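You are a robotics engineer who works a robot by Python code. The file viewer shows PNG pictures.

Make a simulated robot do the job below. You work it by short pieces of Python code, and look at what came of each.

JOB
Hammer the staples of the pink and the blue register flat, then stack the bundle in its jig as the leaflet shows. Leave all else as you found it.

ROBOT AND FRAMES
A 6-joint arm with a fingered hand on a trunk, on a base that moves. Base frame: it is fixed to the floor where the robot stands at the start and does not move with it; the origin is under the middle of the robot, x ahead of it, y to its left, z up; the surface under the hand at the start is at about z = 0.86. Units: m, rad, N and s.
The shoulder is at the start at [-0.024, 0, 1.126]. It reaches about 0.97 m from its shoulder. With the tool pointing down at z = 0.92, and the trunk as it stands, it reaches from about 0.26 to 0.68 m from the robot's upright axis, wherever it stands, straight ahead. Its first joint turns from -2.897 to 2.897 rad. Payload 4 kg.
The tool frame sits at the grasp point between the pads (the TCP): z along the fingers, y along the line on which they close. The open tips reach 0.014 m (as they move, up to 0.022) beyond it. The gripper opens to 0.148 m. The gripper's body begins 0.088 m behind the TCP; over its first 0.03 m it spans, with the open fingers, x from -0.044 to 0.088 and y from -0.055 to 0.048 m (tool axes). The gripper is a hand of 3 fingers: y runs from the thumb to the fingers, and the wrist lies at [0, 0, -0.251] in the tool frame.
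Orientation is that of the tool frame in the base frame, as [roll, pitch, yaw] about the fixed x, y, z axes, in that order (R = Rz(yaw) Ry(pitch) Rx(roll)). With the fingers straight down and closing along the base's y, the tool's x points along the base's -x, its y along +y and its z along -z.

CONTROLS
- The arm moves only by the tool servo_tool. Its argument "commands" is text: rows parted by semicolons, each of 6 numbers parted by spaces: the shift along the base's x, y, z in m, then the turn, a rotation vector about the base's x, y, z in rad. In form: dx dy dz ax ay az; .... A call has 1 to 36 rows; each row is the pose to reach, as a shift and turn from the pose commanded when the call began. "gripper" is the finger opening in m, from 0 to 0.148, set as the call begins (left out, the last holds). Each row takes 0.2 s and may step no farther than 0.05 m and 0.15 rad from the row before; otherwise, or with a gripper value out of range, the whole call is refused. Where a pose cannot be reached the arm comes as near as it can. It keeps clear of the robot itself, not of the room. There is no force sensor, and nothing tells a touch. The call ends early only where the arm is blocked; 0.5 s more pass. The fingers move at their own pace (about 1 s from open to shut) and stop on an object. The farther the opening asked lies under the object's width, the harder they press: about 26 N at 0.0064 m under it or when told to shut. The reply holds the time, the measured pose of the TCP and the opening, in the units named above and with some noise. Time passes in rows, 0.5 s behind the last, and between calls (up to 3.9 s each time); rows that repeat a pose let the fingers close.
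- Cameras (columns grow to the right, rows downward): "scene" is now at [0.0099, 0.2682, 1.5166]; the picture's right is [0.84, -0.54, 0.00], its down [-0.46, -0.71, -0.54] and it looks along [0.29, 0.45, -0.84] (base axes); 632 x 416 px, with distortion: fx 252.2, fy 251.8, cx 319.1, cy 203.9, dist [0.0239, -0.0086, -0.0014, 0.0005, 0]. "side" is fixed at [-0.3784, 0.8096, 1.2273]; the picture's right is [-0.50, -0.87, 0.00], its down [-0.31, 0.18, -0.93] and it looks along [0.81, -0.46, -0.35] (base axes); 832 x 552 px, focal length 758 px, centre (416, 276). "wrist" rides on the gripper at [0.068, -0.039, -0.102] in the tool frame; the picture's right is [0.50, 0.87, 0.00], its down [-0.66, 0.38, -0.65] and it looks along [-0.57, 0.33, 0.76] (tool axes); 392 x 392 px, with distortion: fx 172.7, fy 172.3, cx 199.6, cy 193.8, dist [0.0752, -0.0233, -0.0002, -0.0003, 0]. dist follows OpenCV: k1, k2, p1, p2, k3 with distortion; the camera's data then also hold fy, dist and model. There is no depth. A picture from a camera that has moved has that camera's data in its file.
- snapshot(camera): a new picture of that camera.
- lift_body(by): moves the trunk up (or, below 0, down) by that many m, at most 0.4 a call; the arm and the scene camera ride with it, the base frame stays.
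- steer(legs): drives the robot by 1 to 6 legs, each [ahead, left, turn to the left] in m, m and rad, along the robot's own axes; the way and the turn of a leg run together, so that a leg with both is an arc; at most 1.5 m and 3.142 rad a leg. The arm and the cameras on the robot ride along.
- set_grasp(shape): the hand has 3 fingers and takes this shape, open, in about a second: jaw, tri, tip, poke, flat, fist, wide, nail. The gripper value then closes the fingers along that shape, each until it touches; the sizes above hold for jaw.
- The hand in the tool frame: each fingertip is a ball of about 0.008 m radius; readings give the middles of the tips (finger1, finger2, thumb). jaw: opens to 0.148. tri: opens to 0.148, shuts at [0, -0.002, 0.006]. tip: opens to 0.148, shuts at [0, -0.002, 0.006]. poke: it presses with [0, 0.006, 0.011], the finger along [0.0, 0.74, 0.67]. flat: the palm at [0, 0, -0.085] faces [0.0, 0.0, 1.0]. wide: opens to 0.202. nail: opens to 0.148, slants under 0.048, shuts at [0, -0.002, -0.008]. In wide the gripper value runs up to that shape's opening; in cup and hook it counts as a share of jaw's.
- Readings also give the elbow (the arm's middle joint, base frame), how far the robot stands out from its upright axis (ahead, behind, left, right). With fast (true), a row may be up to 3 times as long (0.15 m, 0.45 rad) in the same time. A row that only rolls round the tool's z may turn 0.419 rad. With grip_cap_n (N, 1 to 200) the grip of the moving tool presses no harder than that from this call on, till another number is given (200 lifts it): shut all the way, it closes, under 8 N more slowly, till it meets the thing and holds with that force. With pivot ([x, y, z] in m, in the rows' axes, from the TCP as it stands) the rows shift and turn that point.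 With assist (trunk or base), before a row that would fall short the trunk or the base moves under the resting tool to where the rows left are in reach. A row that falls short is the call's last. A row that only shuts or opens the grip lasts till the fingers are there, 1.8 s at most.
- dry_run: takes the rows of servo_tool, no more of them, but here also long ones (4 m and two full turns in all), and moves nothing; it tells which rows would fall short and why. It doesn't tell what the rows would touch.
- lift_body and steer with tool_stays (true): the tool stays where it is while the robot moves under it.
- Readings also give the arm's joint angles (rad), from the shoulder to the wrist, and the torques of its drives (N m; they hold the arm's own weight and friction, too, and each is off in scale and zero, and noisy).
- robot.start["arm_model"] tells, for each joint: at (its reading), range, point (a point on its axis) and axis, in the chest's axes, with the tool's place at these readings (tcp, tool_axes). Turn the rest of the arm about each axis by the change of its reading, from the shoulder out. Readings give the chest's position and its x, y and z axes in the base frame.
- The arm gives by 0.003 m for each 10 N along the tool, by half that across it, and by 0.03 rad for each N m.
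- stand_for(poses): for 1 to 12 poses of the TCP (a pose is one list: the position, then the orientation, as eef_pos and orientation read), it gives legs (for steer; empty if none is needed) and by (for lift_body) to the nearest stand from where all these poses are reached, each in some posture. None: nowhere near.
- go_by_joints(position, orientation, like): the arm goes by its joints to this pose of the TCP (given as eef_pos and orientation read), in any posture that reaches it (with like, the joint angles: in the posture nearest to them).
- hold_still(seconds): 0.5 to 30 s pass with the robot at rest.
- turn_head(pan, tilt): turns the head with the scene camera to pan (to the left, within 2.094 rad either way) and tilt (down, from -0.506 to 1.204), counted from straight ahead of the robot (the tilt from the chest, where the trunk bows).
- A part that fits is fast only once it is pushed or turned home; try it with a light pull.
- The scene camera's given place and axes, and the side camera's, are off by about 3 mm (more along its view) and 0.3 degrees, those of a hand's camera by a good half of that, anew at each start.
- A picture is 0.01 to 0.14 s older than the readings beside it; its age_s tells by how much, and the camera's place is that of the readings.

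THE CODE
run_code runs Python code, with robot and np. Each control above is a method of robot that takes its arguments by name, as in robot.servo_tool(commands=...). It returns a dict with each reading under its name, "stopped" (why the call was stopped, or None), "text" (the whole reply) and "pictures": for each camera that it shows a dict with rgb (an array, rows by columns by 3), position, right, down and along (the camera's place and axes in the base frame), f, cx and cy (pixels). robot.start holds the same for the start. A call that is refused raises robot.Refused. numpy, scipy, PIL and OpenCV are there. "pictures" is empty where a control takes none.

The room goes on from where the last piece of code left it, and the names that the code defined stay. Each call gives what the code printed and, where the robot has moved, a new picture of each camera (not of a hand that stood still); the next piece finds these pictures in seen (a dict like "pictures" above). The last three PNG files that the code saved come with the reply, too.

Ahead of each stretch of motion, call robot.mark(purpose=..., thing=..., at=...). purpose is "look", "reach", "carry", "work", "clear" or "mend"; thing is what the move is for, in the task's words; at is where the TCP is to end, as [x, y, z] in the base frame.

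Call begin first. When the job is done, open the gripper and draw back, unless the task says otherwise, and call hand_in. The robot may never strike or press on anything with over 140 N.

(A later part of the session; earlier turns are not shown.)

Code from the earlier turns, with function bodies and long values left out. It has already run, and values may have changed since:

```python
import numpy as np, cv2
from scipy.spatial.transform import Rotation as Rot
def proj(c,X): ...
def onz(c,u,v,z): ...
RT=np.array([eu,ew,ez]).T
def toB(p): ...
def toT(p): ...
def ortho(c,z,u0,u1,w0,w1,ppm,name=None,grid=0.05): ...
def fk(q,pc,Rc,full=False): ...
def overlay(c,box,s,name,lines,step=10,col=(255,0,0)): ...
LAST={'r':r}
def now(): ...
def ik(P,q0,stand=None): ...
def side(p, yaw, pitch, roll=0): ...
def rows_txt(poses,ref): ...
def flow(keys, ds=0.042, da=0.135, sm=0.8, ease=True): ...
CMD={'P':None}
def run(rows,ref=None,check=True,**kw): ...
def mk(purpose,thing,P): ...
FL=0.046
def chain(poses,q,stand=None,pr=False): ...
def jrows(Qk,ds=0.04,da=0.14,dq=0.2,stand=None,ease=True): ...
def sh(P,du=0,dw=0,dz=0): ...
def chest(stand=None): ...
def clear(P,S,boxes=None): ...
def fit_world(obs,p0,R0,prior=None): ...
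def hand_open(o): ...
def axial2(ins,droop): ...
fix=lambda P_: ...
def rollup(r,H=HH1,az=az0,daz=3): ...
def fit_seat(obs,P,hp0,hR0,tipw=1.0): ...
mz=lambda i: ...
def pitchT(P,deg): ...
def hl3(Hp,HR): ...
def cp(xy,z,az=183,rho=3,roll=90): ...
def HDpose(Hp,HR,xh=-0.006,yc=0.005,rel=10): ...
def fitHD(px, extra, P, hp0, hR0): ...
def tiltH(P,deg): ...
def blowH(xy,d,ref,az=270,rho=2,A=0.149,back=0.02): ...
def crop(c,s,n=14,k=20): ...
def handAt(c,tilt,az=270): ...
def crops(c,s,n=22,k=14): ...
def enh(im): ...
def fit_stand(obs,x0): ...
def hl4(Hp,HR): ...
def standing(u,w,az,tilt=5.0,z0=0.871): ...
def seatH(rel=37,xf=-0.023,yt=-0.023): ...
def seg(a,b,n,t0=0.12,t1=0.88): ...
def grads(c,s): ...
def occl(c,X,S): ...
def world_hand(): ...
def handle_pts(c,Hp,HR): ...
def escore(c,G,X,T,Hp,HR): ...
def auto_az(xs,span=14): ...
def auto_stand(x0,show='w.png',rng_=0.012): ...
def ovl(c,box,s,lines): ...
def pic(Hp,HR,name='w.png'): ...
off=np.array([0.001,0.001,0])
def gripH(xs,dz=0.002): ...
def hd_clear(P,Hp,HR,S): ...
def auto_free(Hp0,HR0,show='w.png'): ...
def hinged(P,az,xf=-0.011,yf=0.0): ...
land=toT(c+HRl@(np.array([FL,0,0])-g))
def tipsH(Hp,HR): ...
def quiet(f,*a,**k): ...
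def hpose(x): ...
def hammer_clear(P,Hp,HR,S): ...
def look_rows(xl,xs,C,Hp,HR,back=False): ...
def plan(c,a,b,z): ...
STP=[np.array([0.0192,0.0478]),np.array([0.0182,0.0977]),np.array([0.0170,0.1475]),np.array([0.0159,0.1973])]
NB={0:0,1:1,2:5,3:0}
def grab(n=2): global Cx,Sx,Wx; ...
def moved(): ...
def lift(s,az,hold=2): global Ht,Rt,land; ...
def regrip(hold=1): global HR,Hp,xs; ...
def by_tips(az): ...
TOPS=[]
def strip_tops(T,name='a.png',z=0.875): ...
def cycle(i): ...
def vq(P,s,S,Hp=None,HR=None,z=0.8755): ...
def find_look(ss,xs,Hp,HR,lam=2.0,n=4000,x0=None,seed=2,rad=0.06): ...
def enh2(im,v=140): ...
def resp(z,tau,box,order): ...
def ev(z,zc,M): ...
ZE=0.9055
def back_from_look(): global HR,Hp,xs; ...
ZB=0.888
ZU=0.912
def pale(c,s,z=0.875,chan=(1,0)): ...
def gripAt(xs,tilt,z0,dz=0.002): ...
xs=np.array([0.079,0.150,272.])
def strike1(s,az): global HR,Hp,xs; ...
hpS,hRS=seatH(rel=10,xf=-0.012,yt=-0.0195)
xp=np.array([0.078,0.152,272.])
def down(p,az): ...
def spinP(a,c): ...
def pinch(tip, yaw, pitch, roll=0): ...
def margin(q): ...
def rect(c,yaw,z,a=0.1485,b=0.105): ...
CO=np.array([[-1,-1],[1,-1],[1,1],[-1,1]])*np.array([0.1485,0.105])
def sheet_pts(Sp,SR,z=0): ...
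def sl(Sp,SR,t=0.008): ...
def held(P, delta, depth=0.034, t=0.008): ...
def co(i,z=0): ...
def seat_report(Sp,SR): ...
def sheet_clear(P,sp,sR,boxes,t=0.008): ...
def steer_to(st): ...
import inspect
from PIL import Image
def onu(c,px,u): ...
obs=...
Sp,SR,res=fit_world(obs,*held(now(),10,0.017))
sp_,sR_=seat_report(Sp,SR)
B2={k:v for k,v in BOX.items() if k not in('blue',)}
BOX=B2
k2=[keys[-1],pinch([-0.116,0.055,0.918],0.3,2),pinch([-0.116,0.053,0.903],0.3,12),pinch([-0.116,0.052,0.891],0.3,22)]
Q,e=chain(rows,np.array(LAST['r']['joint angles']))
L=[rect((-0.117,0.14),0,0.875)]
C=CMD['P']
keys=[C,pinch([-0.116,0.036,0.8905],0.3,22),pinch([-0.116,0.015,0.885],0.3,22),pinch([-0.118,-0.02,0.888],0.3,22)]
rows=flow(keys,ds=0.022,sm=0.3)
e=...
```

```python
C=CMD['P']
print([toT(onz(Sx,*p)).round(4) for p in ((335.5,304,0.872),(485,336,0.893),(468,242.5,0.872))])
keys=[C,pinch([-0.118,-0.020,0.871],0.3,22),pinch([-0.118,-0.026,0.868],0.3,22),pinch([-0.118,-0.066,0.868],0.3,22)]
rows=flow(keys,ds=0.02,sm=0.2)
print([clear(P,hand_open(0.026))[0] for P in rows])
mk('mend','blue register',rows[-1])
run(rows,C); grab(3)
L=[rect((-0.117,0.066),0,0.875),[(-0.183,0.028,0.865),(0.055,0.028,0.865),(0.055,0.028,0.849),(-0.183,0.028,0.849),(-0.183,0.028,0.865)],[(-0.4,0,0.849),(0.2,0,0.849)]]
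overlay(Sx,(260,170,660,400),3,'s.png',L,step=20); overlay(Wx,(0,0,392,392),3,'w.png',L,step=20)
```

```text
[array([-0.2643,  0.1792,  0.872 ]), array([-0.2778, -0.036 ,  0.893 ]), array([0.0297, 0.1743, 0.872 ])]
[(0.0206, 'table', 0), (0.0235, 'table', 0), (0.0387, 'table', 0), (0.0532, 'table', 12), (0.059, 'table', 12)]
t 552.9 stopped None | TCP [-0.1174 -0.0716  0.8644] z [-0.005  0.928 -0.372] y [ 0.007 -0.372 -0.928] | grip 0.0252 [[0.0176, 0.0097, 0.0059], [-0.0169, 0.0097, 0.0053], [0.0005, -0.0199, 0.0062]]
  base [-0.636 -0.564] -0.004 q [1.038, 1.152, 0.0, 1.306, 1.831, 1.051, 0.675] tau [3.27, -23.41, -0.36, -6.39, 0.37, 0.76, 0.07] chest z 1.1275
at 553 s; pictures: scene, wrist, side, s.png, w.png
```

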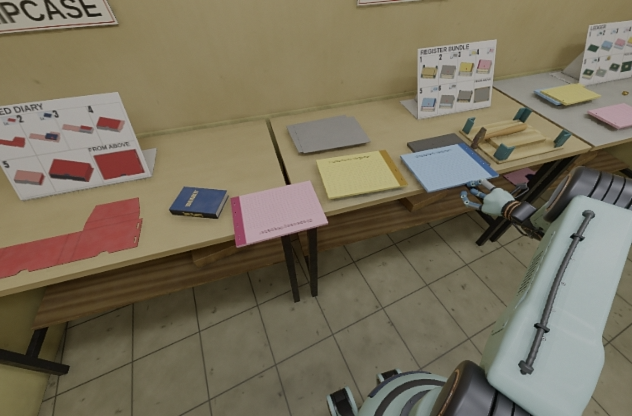

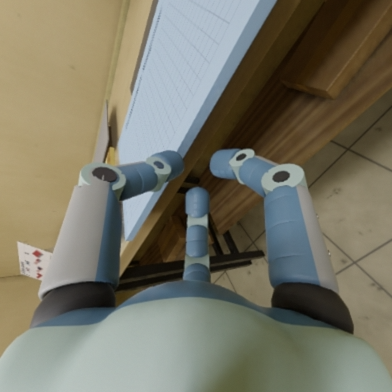

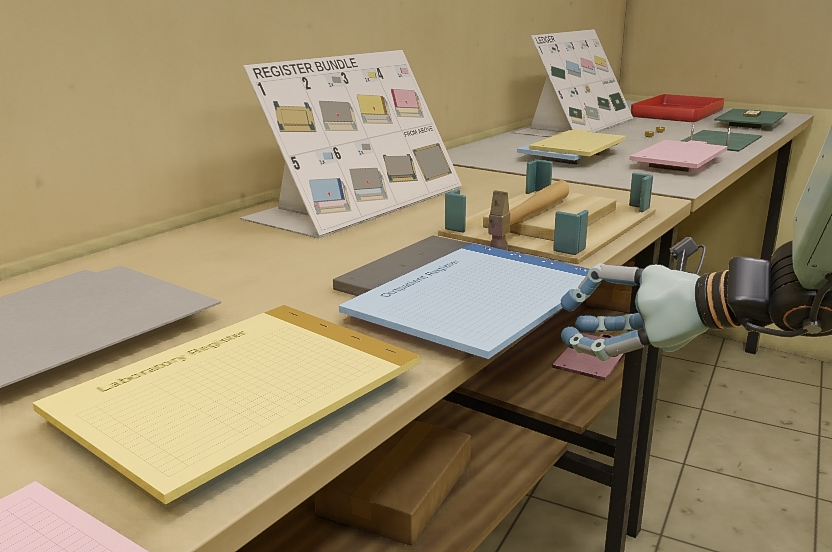

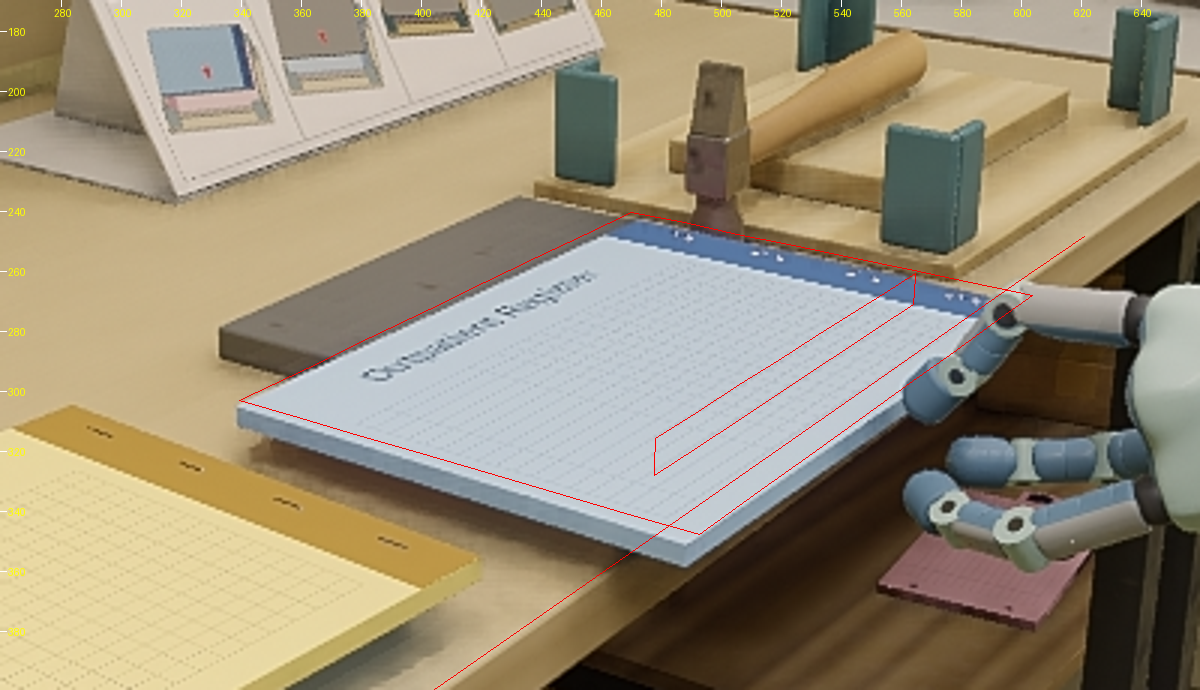

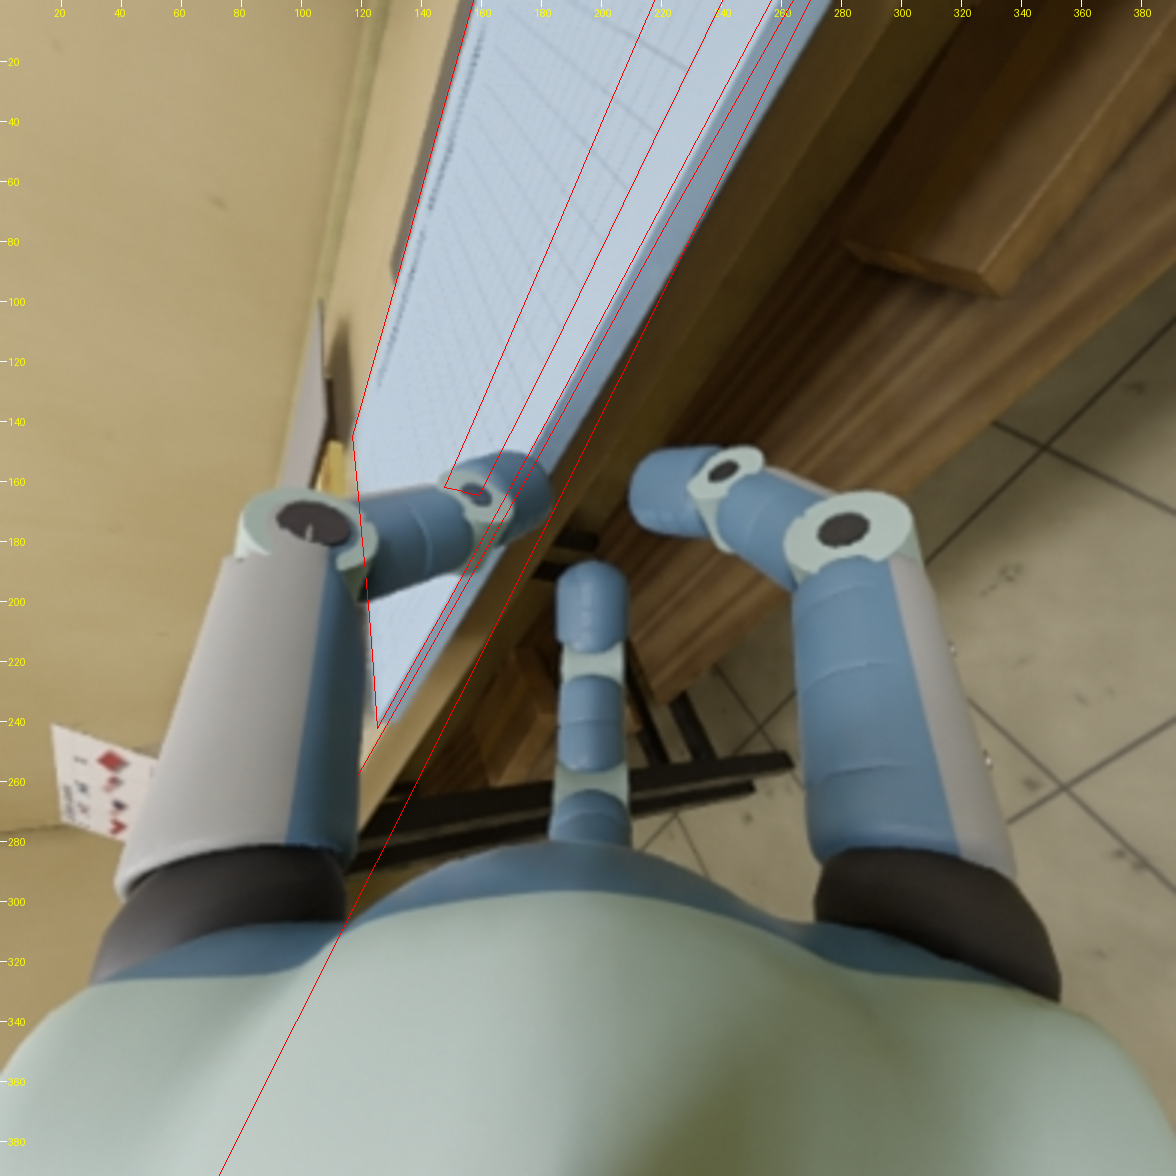

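```python
def tipP(tip,yaw,pitch,o,roll=0):
    R=side([0,0,0],yaw,pitch,roll)[1]; return toB(tip)-R@np.array([0,(0.008+o/2)*0.5,0.006]),R
C=CMD['P']
A=tipP([-0.118,-0.066,0.8705],0,24,0.075); B=tipP([-0.117,0.0245,0.8715],0,24,0.075)
r1=flow([C,A],ds=0.012,ease=False); r2=flow([A,B],ds=0.02)
print(len(r1),len(r2),clear(B,hand_open(0.075)))
mk('work','blue register',B)
run(r1+r2,C,gripper=0.075); grab(3)
print([toT(now()[0]+now()[1]@np.array(t)).round(4) for t in LAST['r']['fingertips']])
L=[rect((-0.118,0.137),0,0.873)]
overlay(Sx,(260,170,660,400),3,'s.png',L,step=20); overlay(Wx,(0,0,392,392),2,'w.png',L,step=20)
```

```text
3 6 [(-0.003, 'plate', 6), (0.014, 'table', 0)]
t 555.2 stopped None | TCP [-0.1164  0.0221  0.8949] z [ 0.002  0.909 -0.417] y [-0.002 -0.417 -0.909] | grip 0.0758 [[0.0382, 0.0248, 0.0056], [-0.04, 0.0255, 0.0053], [-0.0001, -0.0443, 0.0056]]
  base [-0.639 -0.564] 0.001 q [0.915, 1.18, 0.0, 1.045, 1.731, 0.876, 0.96] tau [-4.41, -24.3, -0.23, -9.94, 1.4, 0.9, -0.03] chest z 1.1275
[array([-0.0782,  0.0168,  0.87  ]), array([-0.1564,  0.0164,  0.8696]), array([-0.1164,  0.0457,  0.9328])]
at 555 s; pictures: scene, wrist, side, s.png, w.png
```

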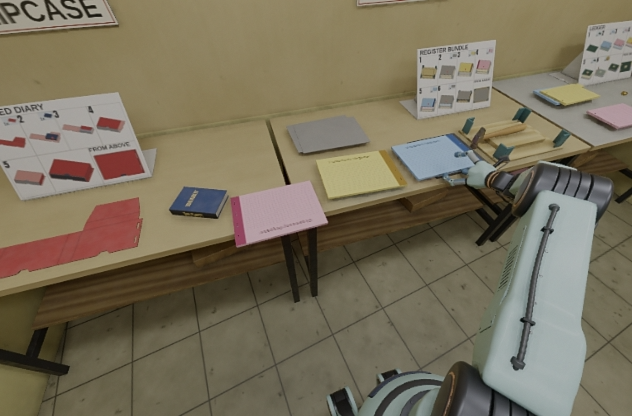

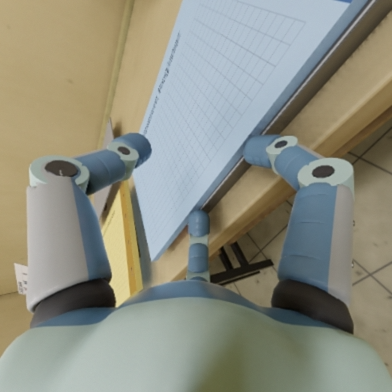

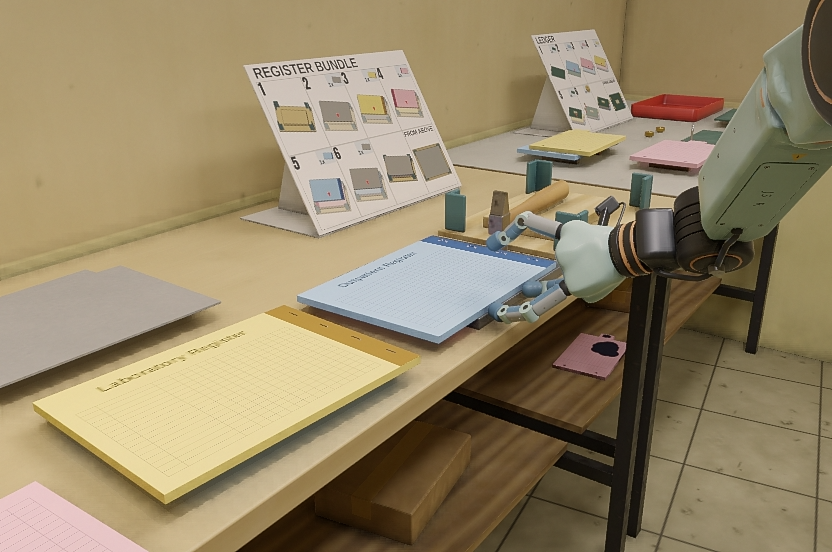

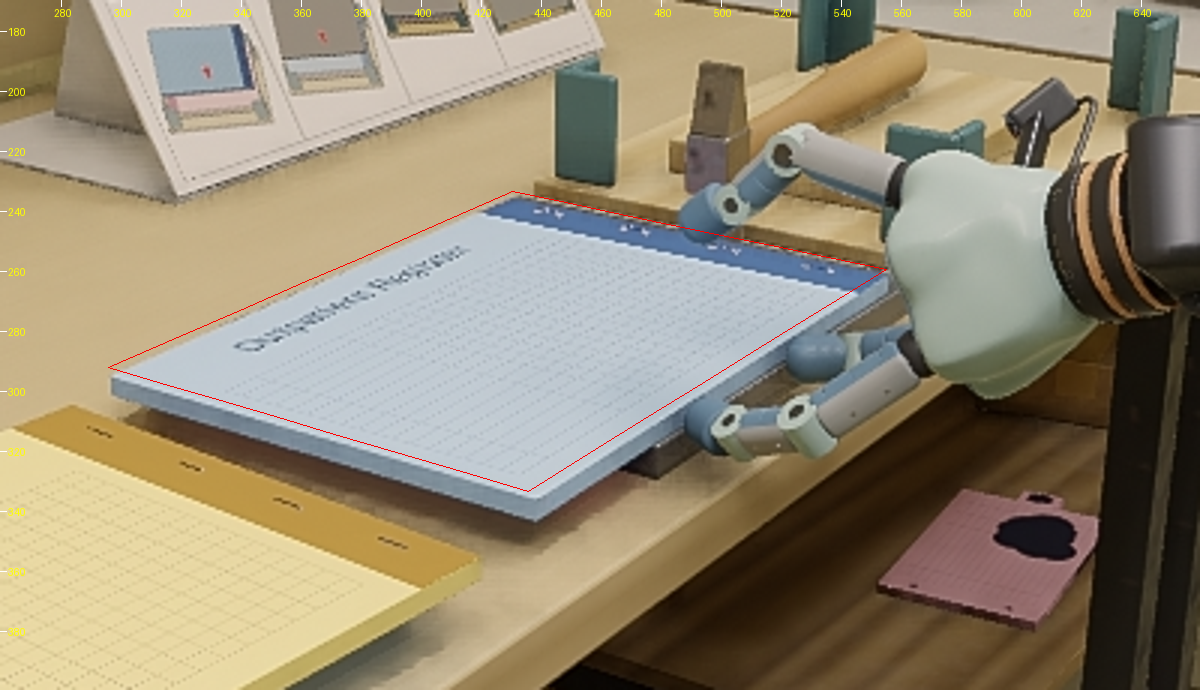

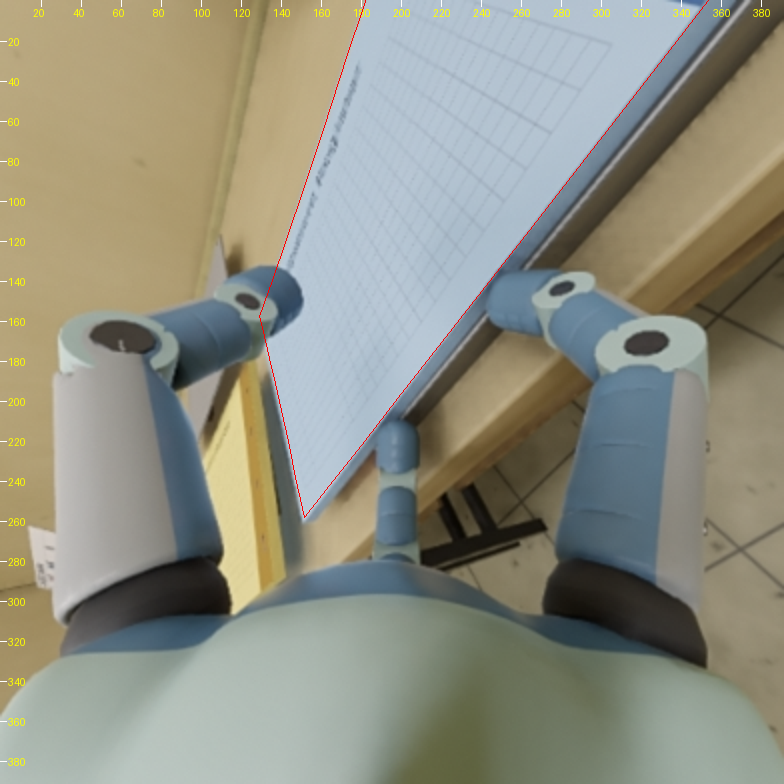

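```python
print(xp,xs,off,FL,ZB,ZU,ZE,hpS)
BOX['blue']=(-0.268,0.031,0.027,0.24,0.875)
hpS,hRS=seatH(rel=5,xf=-0.0135,yt=-0.0195)
GH=gripAt(xp,0,0.850); print(toT(GH[0]),RT.T@GH[1])
stH=(-0.122,-0.385,0)
for q7 in (2.3,):
    qH,e=ik(GH,np.array([0.2,0.6,0,1.6,0,0.9,q7]),stH); print(qH.round(3),e)
qU,e=ik(sh(GH,-0.03,0,0.10),qH,stH); print(qU.round(3),e)
pc,Rc=chest(); print(toT(fk(qU,pc,Rc)[0]))
print(LAST['r']['joint angles'],LAST['r']['trunk travel left (down, up)'])
```

```text
[  0.078   0.152 272.   ] [  0.02364855   0.04809831 300.        ] [0.001 0.001 0.   ] 0.046 0.888 0.912 0.9055 [ 0.         -0.00156588  0.01508656]
[0.07853388 0.15298372 0.91532921] [[-0.0348995   0.99558784  0.08710265]
 [ 0.99939083  0.03476669  0.00304169]
 [-0.          0.08715574 -0.9961947 ]]
[ 0.308  0.692  0.     1.429 -0.055  0.866  1.262] 1.2652233835903648e-06
[ 0.264  0.539  0.     1.395 -0.056  1.055  1.298] 2.1731970108647054e-07
[-0.46868765 -0.02623433  1.01532914]
[0.915, 1.18, 0.0, 1.045, 1.731, 0.876, 0.96] [-0.274, 0.043]
at 555 s; pictures: none, as the robot has not moved
```

```python
C=CMD['P']; q=np.array(LAST['r']['joint angles'])
q1,e=ik(tipP([-0.125,-0.005,0.885],0,27,0.075),q)
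mid=(q1+qU)/2+np.array([0,-0.06,0,0.05,0,-0.15,0])
R_,Q_=jrows([q,q1,mid,qU])
print(len(R_),[clear(P,hand_open(0.075))[0][0] for P in R_])
print([toT(P[0]).round(3).tolist() for P in R_[::2]])
print(robot.dry_run(commands=rows_txt(R_,C))['text'])
```

```text
16 [0.0188, 0.0335, 0.0389, 0.04, 0.0377, 0.0328, 0.0342, 0.0379, 0.0454, 0.055, 0.0664, 0.0796, 0.0949, 0.1057, 0.1155, 0.1211]
[[-0.122, 0.003, 0.901], [-0.18, 0.016, 0.942], [-0.254, 0.032, 0.947], [-0.318, 0.037, 0.949], [-0.369, 0.035, 0.958], [-0.414, 0.023, 0.972], [-0.448, 0.002, 0.988], [-0.467, -0.022, 1.009]]
every row is in reach
fingertips at the last pose, as now bent (base frame): [[0.177, 0.572, 1.011], [0.107, 0.536, 1.011], [0.111, 0.616, 1.004]]
at 555 s; pictures: scene, wrist, side
```

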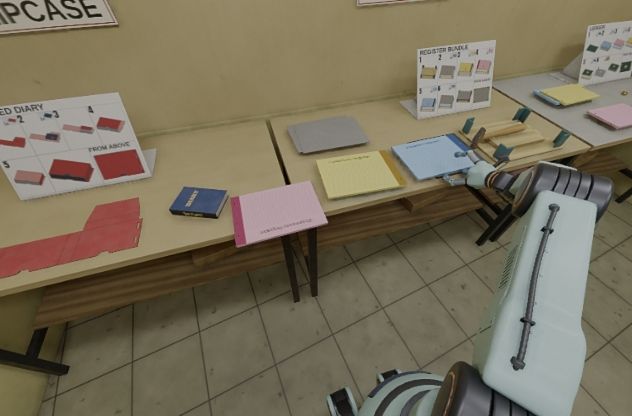

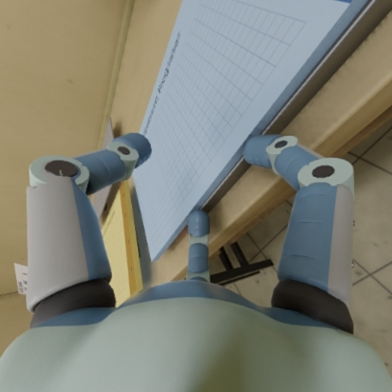

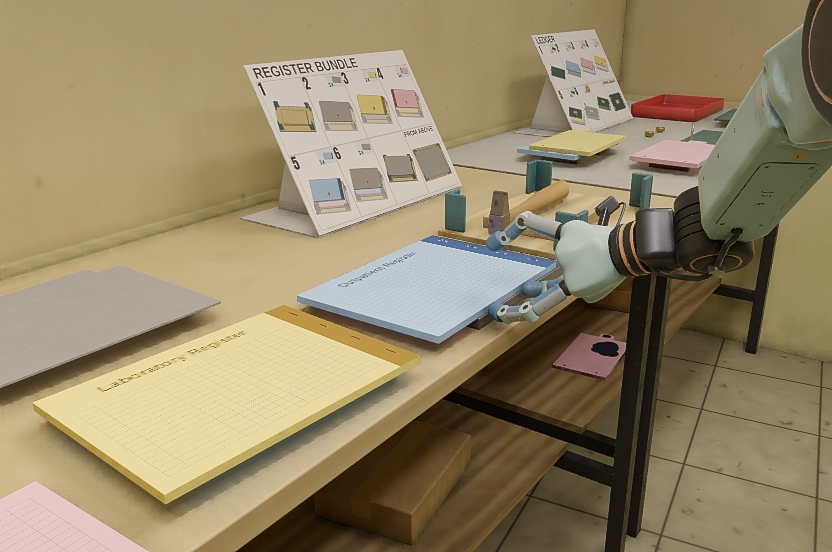

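```python
mk('reach','hammer',GH)
run(R_,C)
steer_to(stH); grab(4)
ortho(Wx,0.875,-0.03,0.12,0.0,0.26,4000,'o1.png',grid=0.01)
ortho(Sx,0.872,-0.03,0.12,0.0,0.26,4000,'o2.png',grid=0.01)
Image.fromarray(np.concatenate([np.array(Image.open('o1.png')),np.array(Image.open('o2.png'))],1)).save('o.png')
import os; os.remove('o1.png'); os.remove('o2.png')
```

```text
t 558.9 stopped None | TCP [-0.4675 -0.0259  1.0145] z [ 0.09   0.    -0.996] y [0.995 0.037 0.089] | grip 0.0743 [[0.0407, 0.0231, 0.0054], [-0.0387, 0.0232, 0.0062], [-0.0004, -0.0457, 0.0058]]
  base [-0.638 -0.564] 0.001 q [0.267, 0.539, 0.0, 1.396, -0.058, 1.054, 1.295] tau [0.62, -18.96, -0.31, -7.68, -0.19, -0.05, -0.03] chest z 1.1291
t 563.8 stopped None | TCP [0.057  0.1507 1.0152] z [ 0.088 -0.002 -0.996] y [0.996 0.032 0.087] | grip 0.0743 [[0.0407, 0.0231, 0.0054], [-0.0387, 0.0232, 0.0062], [-0.0004, -0.0457, 0.0058]]
  base [-0.121 -0.387] -0.009 q [0.267, 0.539, 0.0, 1.395, -0.056, 1.056, 1.295] tau [0.75, -19.63, -0.48, -7.78, -0.18, -0.1, -0.01] chest z 1.1284
at 564 s; pictures: scene, wrist, side, o.png
```

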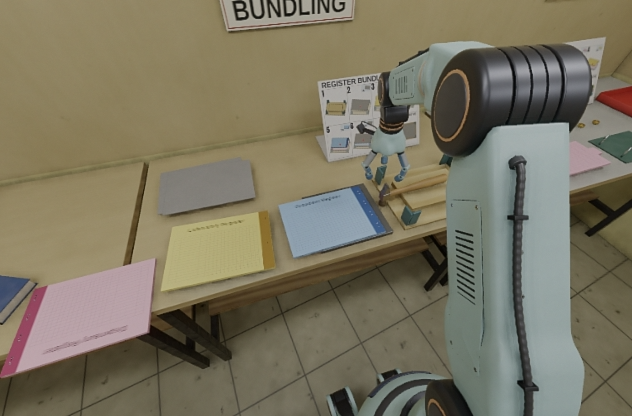

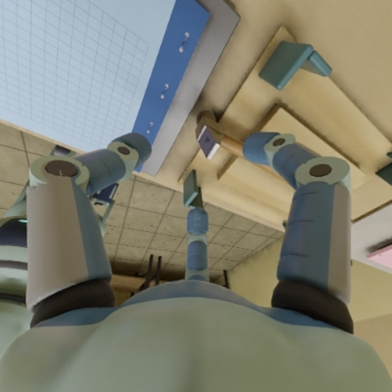

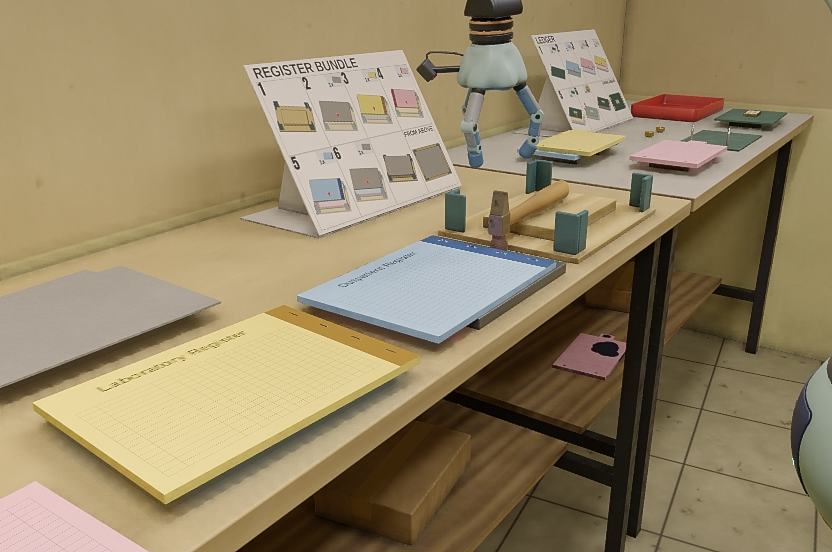

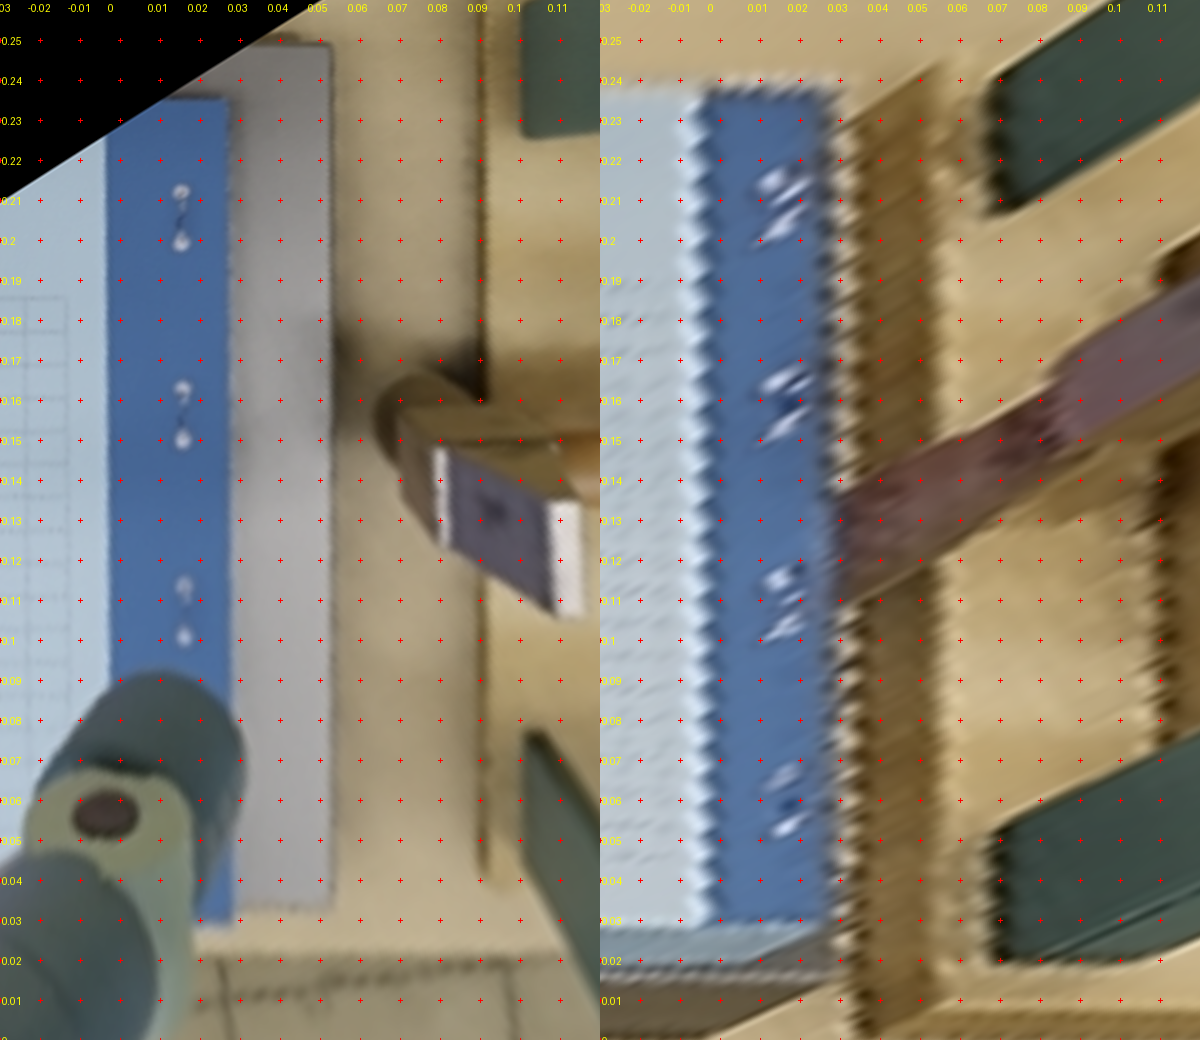

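```python
import dis,io,contextlib
def short(f):
    out=[]
    for i in dis.get_instructions(f):
        if i.opname in('LOAD_GLOBAL','LOAD_FAST','LOAD_CONST','LOAD_ATTR','LOAD_DEREF','LOAD_FAST_LOAD_FAST','LOAD_SMALL_INT','LOAD_FAST_BORROW','LOAD_FAST_BORROW_LOAD_FAST_BORROW'): out.append(str(i.argrepr or i.argval).replace(' + NULL','').replace('|self',''))
        elif i.opname.startswith('STORE'): out.append('=>'+str(i.argrepr)+'\n')
        elif i.opname in('BINARY_OP','COMPARE_OP'): out.append(i.argrepr)
        elif i.opname.startswith('CALL'): out.append('CALL%s'%i.arg)
        elif i.opname=='BINARY_SUBSCR': out.append('[]')
        elif i.opname=='POP_TOP': out.append('\n')
        elif i.opname.startswith('BUILD'): out.append(i.opname[6:]+str(i.arg))
        elif i.opname=='UNARY_NEGATIVE': out.append('neg')
    print(' '.join(out))
short(lift)
Hp,HR=standing(*xp,tilt=0,z0=0.8465)
Hp2,HR2=auto_free(Hp,HR,show=None)
u,v=proj(Wx,Hp2)[0].astype(int)
Image.fromarray(np.concatenate([ovl(Wx,(u-40,v-50,u+80,v+70),5,hl4(Hp2,HR2)),ovl(Sx,(460,150,580,270),5,hl4(Hp2,HR2))],1)).save('w.png')
print(toT(Hp2),toT(Hp))
```

```text
CMD 'P' [] =>C
 RT T hframe az CALL1 None None SLICE2 1 TUPLE2 [] @ None 2 =>h
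 gripH LIST0 s 0.0075 h * - az CALL1 =>K, s
 xs None 2 - =>d
 sh K ZB 0.149 + K 0 [] 2 [] - ('dz',) CALL2 =>top
 np linalg norm d CALL1 0.02 > =>far
 C LIST1 hold * flow far C sh C 0 0 0.012 max 0 0.938 C 0 [] 2 [] - CALL2 + CALL4 top LIST3 C, top LIST2 0.04 0.12 0.4 ('ds', 'da', 'sm') CALL4 + =>rows
 quiet run rows, C 0.016 14 ('gripper', 'grip_cap_n') CALL5 
 grab CALL0 
 now CALL0 =>P
 np array LAST 'r' [] 'fingertips' [] CALL1 =>t
 quiet auto_free LIST1 hinged P, az CALL2 CALL6 'show' None MAP1 CALL1 =>Ht
 =>Rt
 P 0 [] P 1 [] np array LIST0 (0, 0.0085, 0.005) CALL1 @ + =>c
 Rt T c Ht - @ =>g
 RT T Rt None None SLICE2 1 TUPLE2 [] @ =>h
 np degrees np arctan2 h 0 [] neg h 1 [] CALL2 CALL1 360 % =>az2
 toT c hworld az2 90 -5.3 CALL3 np array FL 0 0 LIST3 CALL1 g - @ + CALL1 =>land
 print '  top: g' g round 4 CALL1 'gap %.4f thumb %.4f' t (0, 0) [] t (1, 0) [] - t (2, 1) [] TUPLE2 % 'az %.1f' az2 % 'err' land None 2 s - round 4 CALL1 CALL6 
 0.032 t (0, 0) [] t (1, 0) [] - bool(<) 0.039 bool(<) 
 t (2, 1) [] -0.008 bool(<) -0.024 g 0 [] bool(<) 0 bool(<) 
 -0.006 g 1 [] bool(<) 0.01 bool(<) 
 np linalg norm land None 2 s - CALL1 0.012 bool(<) pic Ht Rt CALL2 
 RuntimeError 'top check' CALL1
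free [-3.4  1.2  2.1  1.9  0.2  1.3] score 0.69 tips [array([-0.1155,  0.0019, -0.0426]), array([-0.1155,  0.0028,  0.0368]), array([-0.1101, -0.0663, -0.0007])] face [0.0797 0.1502 0.8499] end [0.322 0.155 0.898]
[0.07928389 0.14997158 0.89591411] [0.078  0.152  0.8925]
at 564 s; pictures: w.png
```

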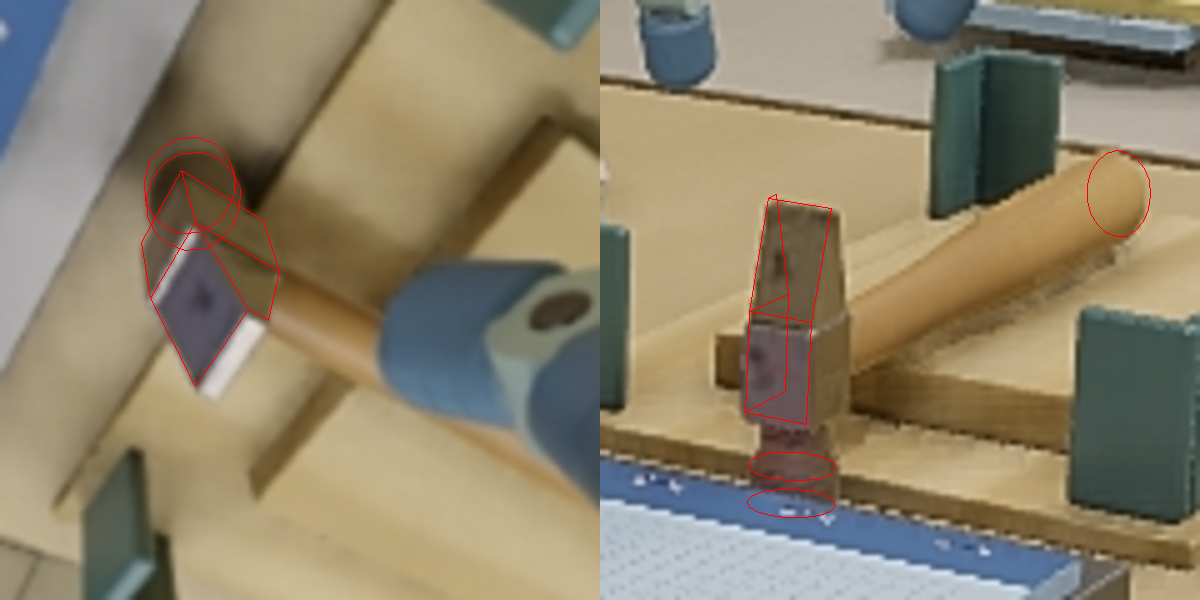

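```python
xp=np.array([0.079,0.150,271.5]); Hp,HR=standing(*xp,tilt=0,z0=0.850)
hpS,hRS=seatH(rel=5,xf=-0.0135,yt=-0.0195)
GH=gripAt(xp,0,0.850); C=CMD['P']
rows=flow([C,sh(GH,-0.002,0,0.045),GH],ds=0.032,sm=0.4)
print([round(hammer_clear(p,Hp,HR,hand_open(0.075)),3) for p in rows],clear(GH,hand_open(0.075),{k:v for k,v in BOX.items() if k not in('hh','hd')}))
mk('reach','hammer',GH)
run(rows,C); grab(3)
Hp2,HR2=auto_free(Hp,HR)
P=now(); print((P[1].T@(Hp2-P[0])-hpS).round(4))
ortho(Wx,0.873,-0.01,0.04,0.02,0.25,5000,'o.png',grid=0.01)
```

```text
[np.float64(0.049), np.float64(0.029), np.float64(0.018), np.float64(0.018), np.float64(0.018)] [(0.0178, 'pFLa', 1), (0.0198, 'pNLa', 7)]
t 565.3 stopped None | TCP [0.0783 0.1521 0.9143] z [ 0.088  0.003 -0.996] y [0.996 0.022 0.088] | grip 0.0743 [[0.0407, 0.0231, 0.0054], [-0.0387, 0.0232, 0.0062], [-0.0004, -0.0457, 0.0058]]
  base [-0.121 -0.387] -0.009 q [0.298, 0.688, 0.0, 1.442, -0.059, 0.855, 1.283] tau [1.17, -20.69, -0.13, -6.9, -0.12, -0.22, -0.03] chest z 1.1284
free [ 1.1  0.5 -0.1 -0.8 -0.7  0.7] score 0.72 tips [array([-0.0165,  0.0228, -0.0423]), array([-0.0147,  0.0222,  0.0371]), array([-0.0098, -0.0461, -0.002 ])] face [0.0797 0.1496 0.8489] end [0.322 0.158 0.896]
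[-0.002   0.0005  0.0021]
at 565 s; pictures: scene, wrist, side, w.png, o.png
```

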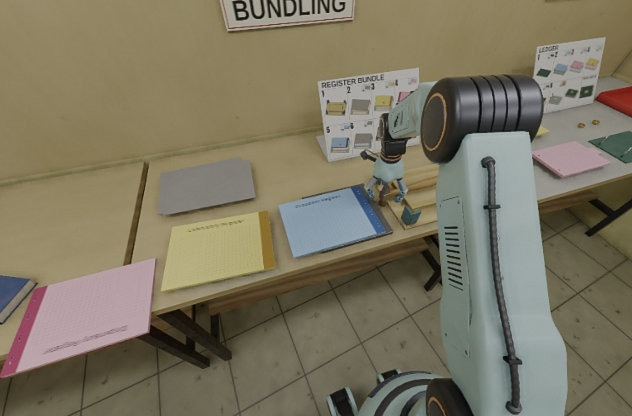

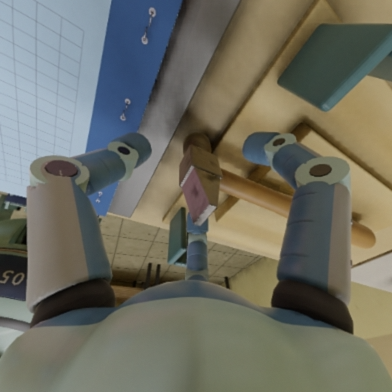

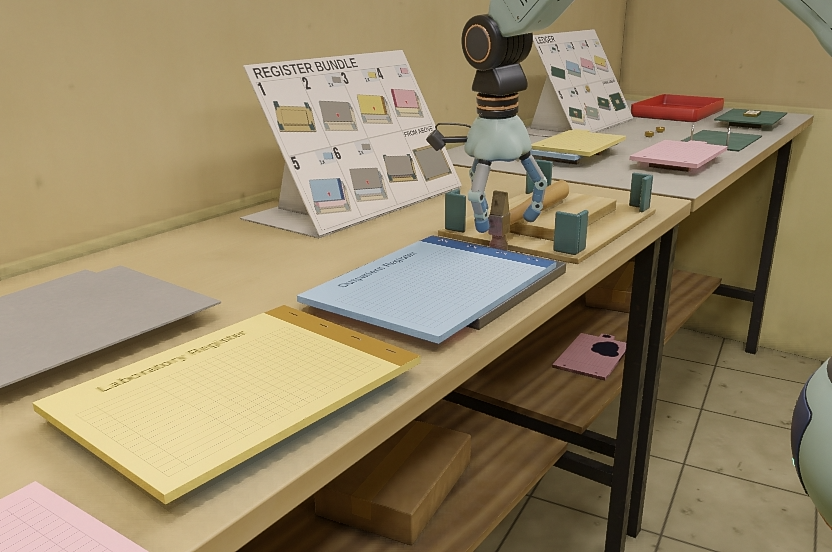

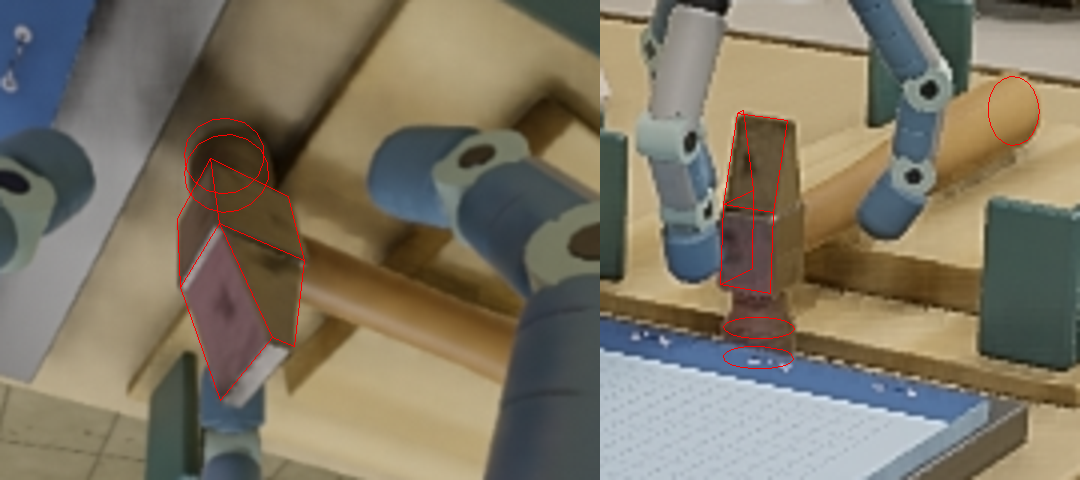

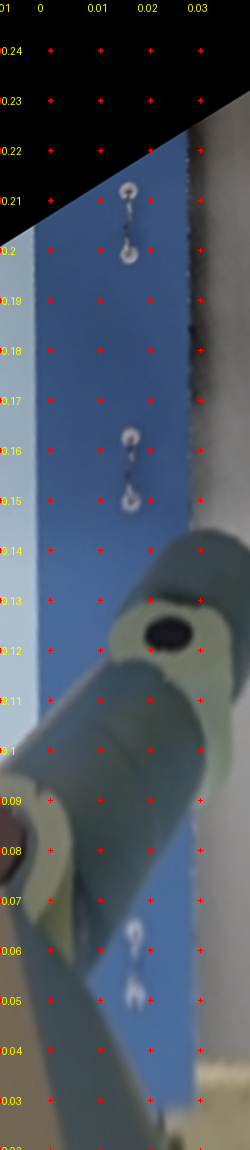

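```python
STP_pink=STP; TOPS_pink=TOPS; TOPS=[]; NB_pink=NB
STP=[np.array(x) for x in [(0.0169,0.0567),(0.0165,0.1065),(0.0162,0.156),(0.0157,0.2055)]]
AZ=[296.0,283.5,271.5,260.0]; NB={0:0,1:0,2:0,3:0}
S_ref=Sx
hpS,hRS=seatH(rel=10,xf=-0.0155,yt=-0.0195); xs=xp.copy()
K=gripH([*STP[3],AZ[3]]); mk('work','staples of the blue register',K)
lift(STP[3],AZ[3],3); TOPS.append((3,0,Wx,Sx))
pic(*quiet(auto_free,*hinged(now(),AZ[3]),show=None))
strip_tops(TOPS,z=0.873)
print(land)
```

```text
top: g [-0.0221 -0.0023  0.0004] gap 0.0315 thumb -0.0121 az 258.5 err [-0.0005  0.0016]
Traceback (most recent call last):
  File "code308", line 7, in <module>
    lift(STP[3],AZ[3],3); TOPS.append((3,0,Wx,Sx))
    ~~~~^^^^^^^^^^^^^^^^
RuntimeError: top check
at 568 s; pictures: scene, wrist, side, w.png
```

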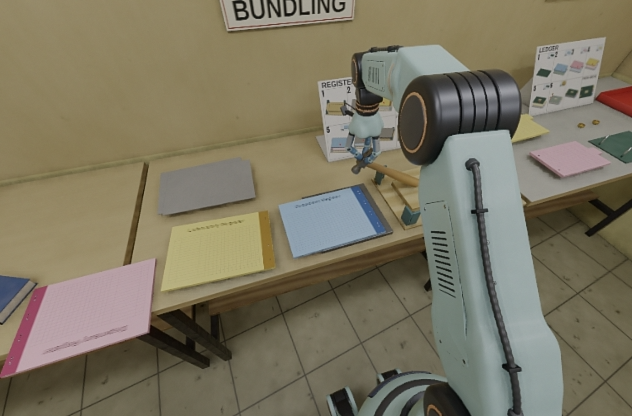

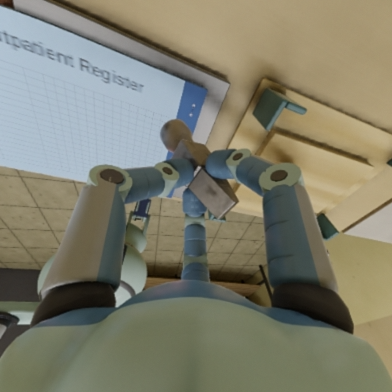

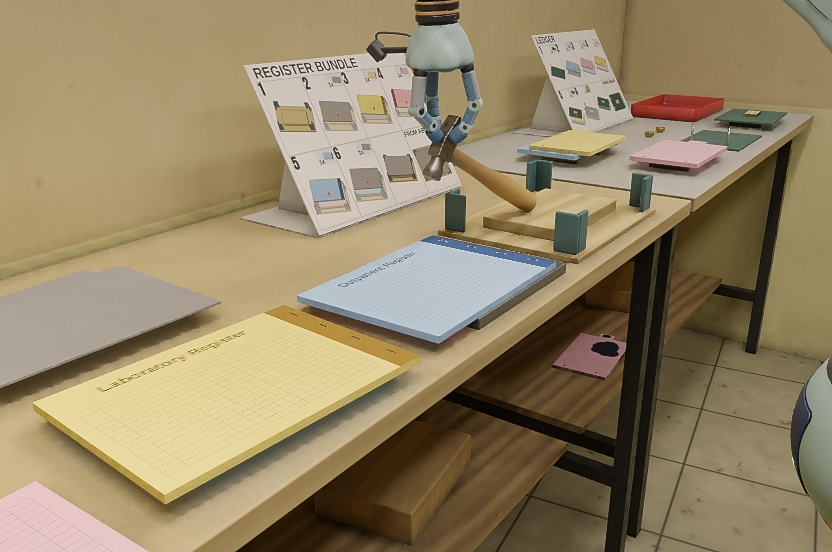

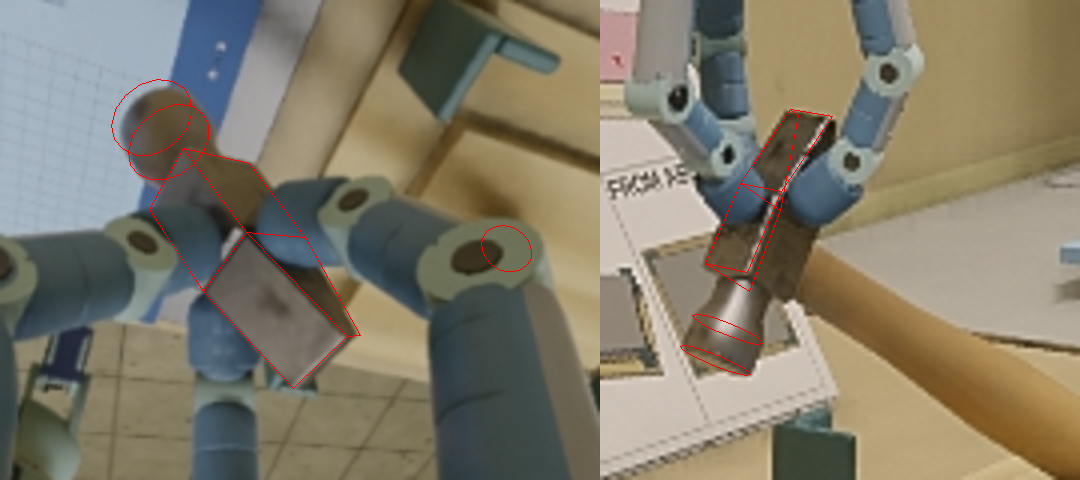

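```python
TOPS.append((3,0,Wx,Sx))
grab(); Ht,Rt=auto_free(*hinged(now(),AZ[3],xf=-0.021),show=None)
P=now(); c=P[0]+P[1]@np.array([0,0.0085,0.005]); g=Rt.T@(c-Ht); print(g.round(4))
if g[0]>-0.027:
    NB[3]+=1; strike1(STP[3],AZ[3]); grab(); pic(Hp,HR)
```

```text
free [ 1.2  2.3 -1.   3.4  1.4 -1.4] score 0.78 tips [array([-0.0218, -0.0035, -0.0146]), array([-0.0219, -0.0038,  0.0169]), array([-0.0128, -0.0211,  0.0011])] face [-0.0125  0.2137  0.9743] end [0.215 0.167 0.89 ]
[-0.0222 -0.0025  0.0005]
  blow at [-0.0008  0.0008] TCP z 0.9051 gap 0.0306 thumb -0.0089  None 569.4
at 569 s; pictures: scene, wrist, side, w.png
```

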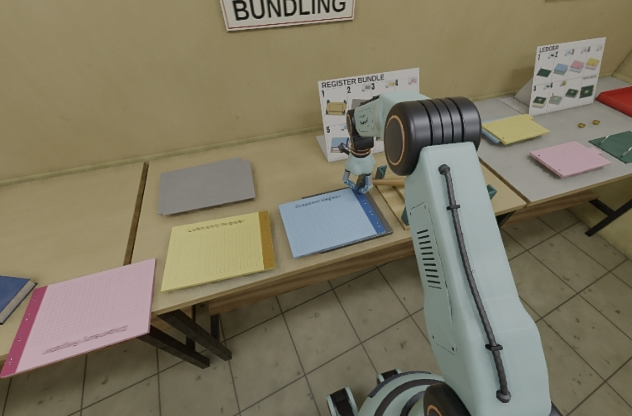

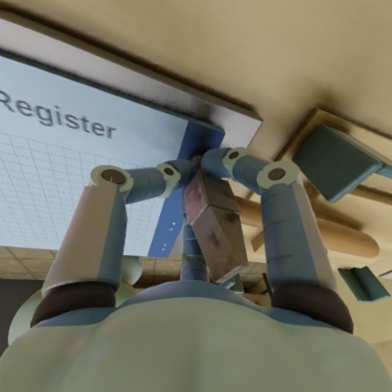

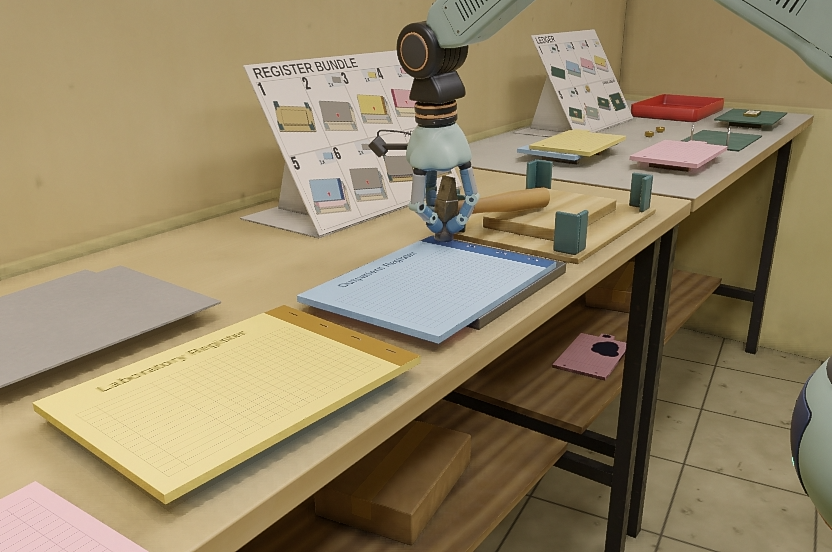

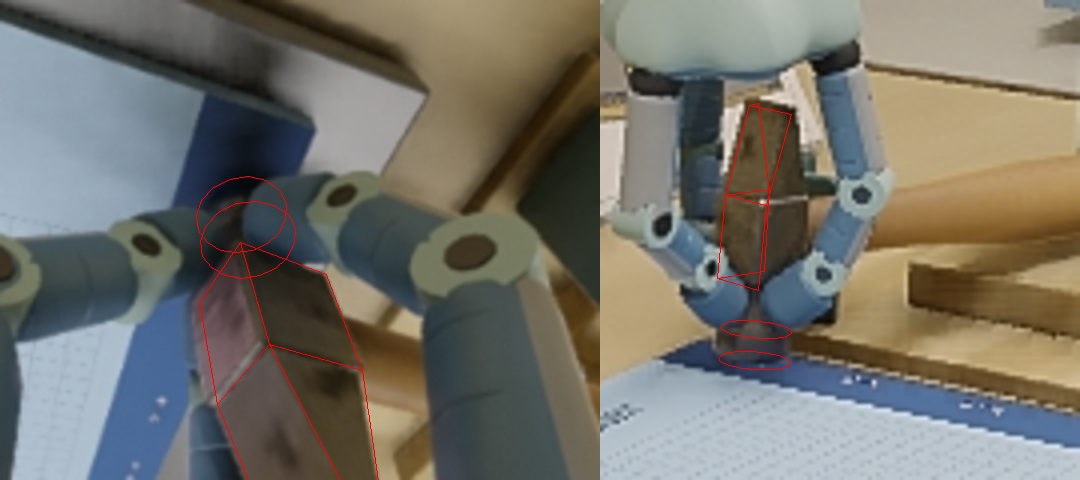

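```python
def cycles(i,n):
    for _ in range(n):
        cycle(i); print('   n',NB[i]-1,'pale',pale(TOPS[-1][2],STP[i],0.873,(0,2)))
print(pale(TOPS[0][2],STP[3],0.873,(0,2)))
try: cycles(3,3)
finally: strip_tops(TOPS[-6:],z=0.873)
```

```text
(array([8.82, 6.59]), array([-0.0004,  0.0018]))
stand [  0.0153   0.2077 261.    ] sc 0.73 seat err [-0.      0.0023 -0.0022] z 0.9197
  top: g [-0.0172  0.0012 -0.0009] gap 0.0339 thumb -0.0138 az 259.1 err [-0.0021  0.0004]
  blow at [ 0.     -0.0013] TCP z 0.9057 gap 0.0313 thumb -0.0114  None 575.4
   n 1 pale (array([7.28, 3.32]), array([-0.0016,  0.0004]))
stand [  0.0155   0.2053 261.5   ] sc 0.73 seat err [ 0.0024  0.0008 -0.0003] z 0.9202
  top: g [-0.014  -0.0011  0.0005] gap 0.0346 thumb -0.0121 az 259.4 err [-0.0001 -0.0008]
  blow at [-0.0013 -0.0008] TCP z 0.9048 gap 0.0302 thumb -0.0104  None 580.6
   n 2 pale (array([7.37, 6.98]), array([-0.0002,  0.0006]))
stand [  0.0154   0.2052 260.75  ] sc 0.70 seat err [ 0.004   0.0013 -0.0018] z 0.9203
  top: g [-0.0136 -0.001  -0.002 ] gap 0.0347 thumb -0.0121 az 259.9 err [ 0.0008 -0.0009]
  blow at [-0.0014 -0.0007] TCP z 0.9038 gap 0.0312 thumb -0.0101  None 585.9
   n 3 pale (array([5.7 , 3.54]), array([-0.    ,  0.0012]))
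at 586 s; pictures: scene, wrist, side, a.png
```

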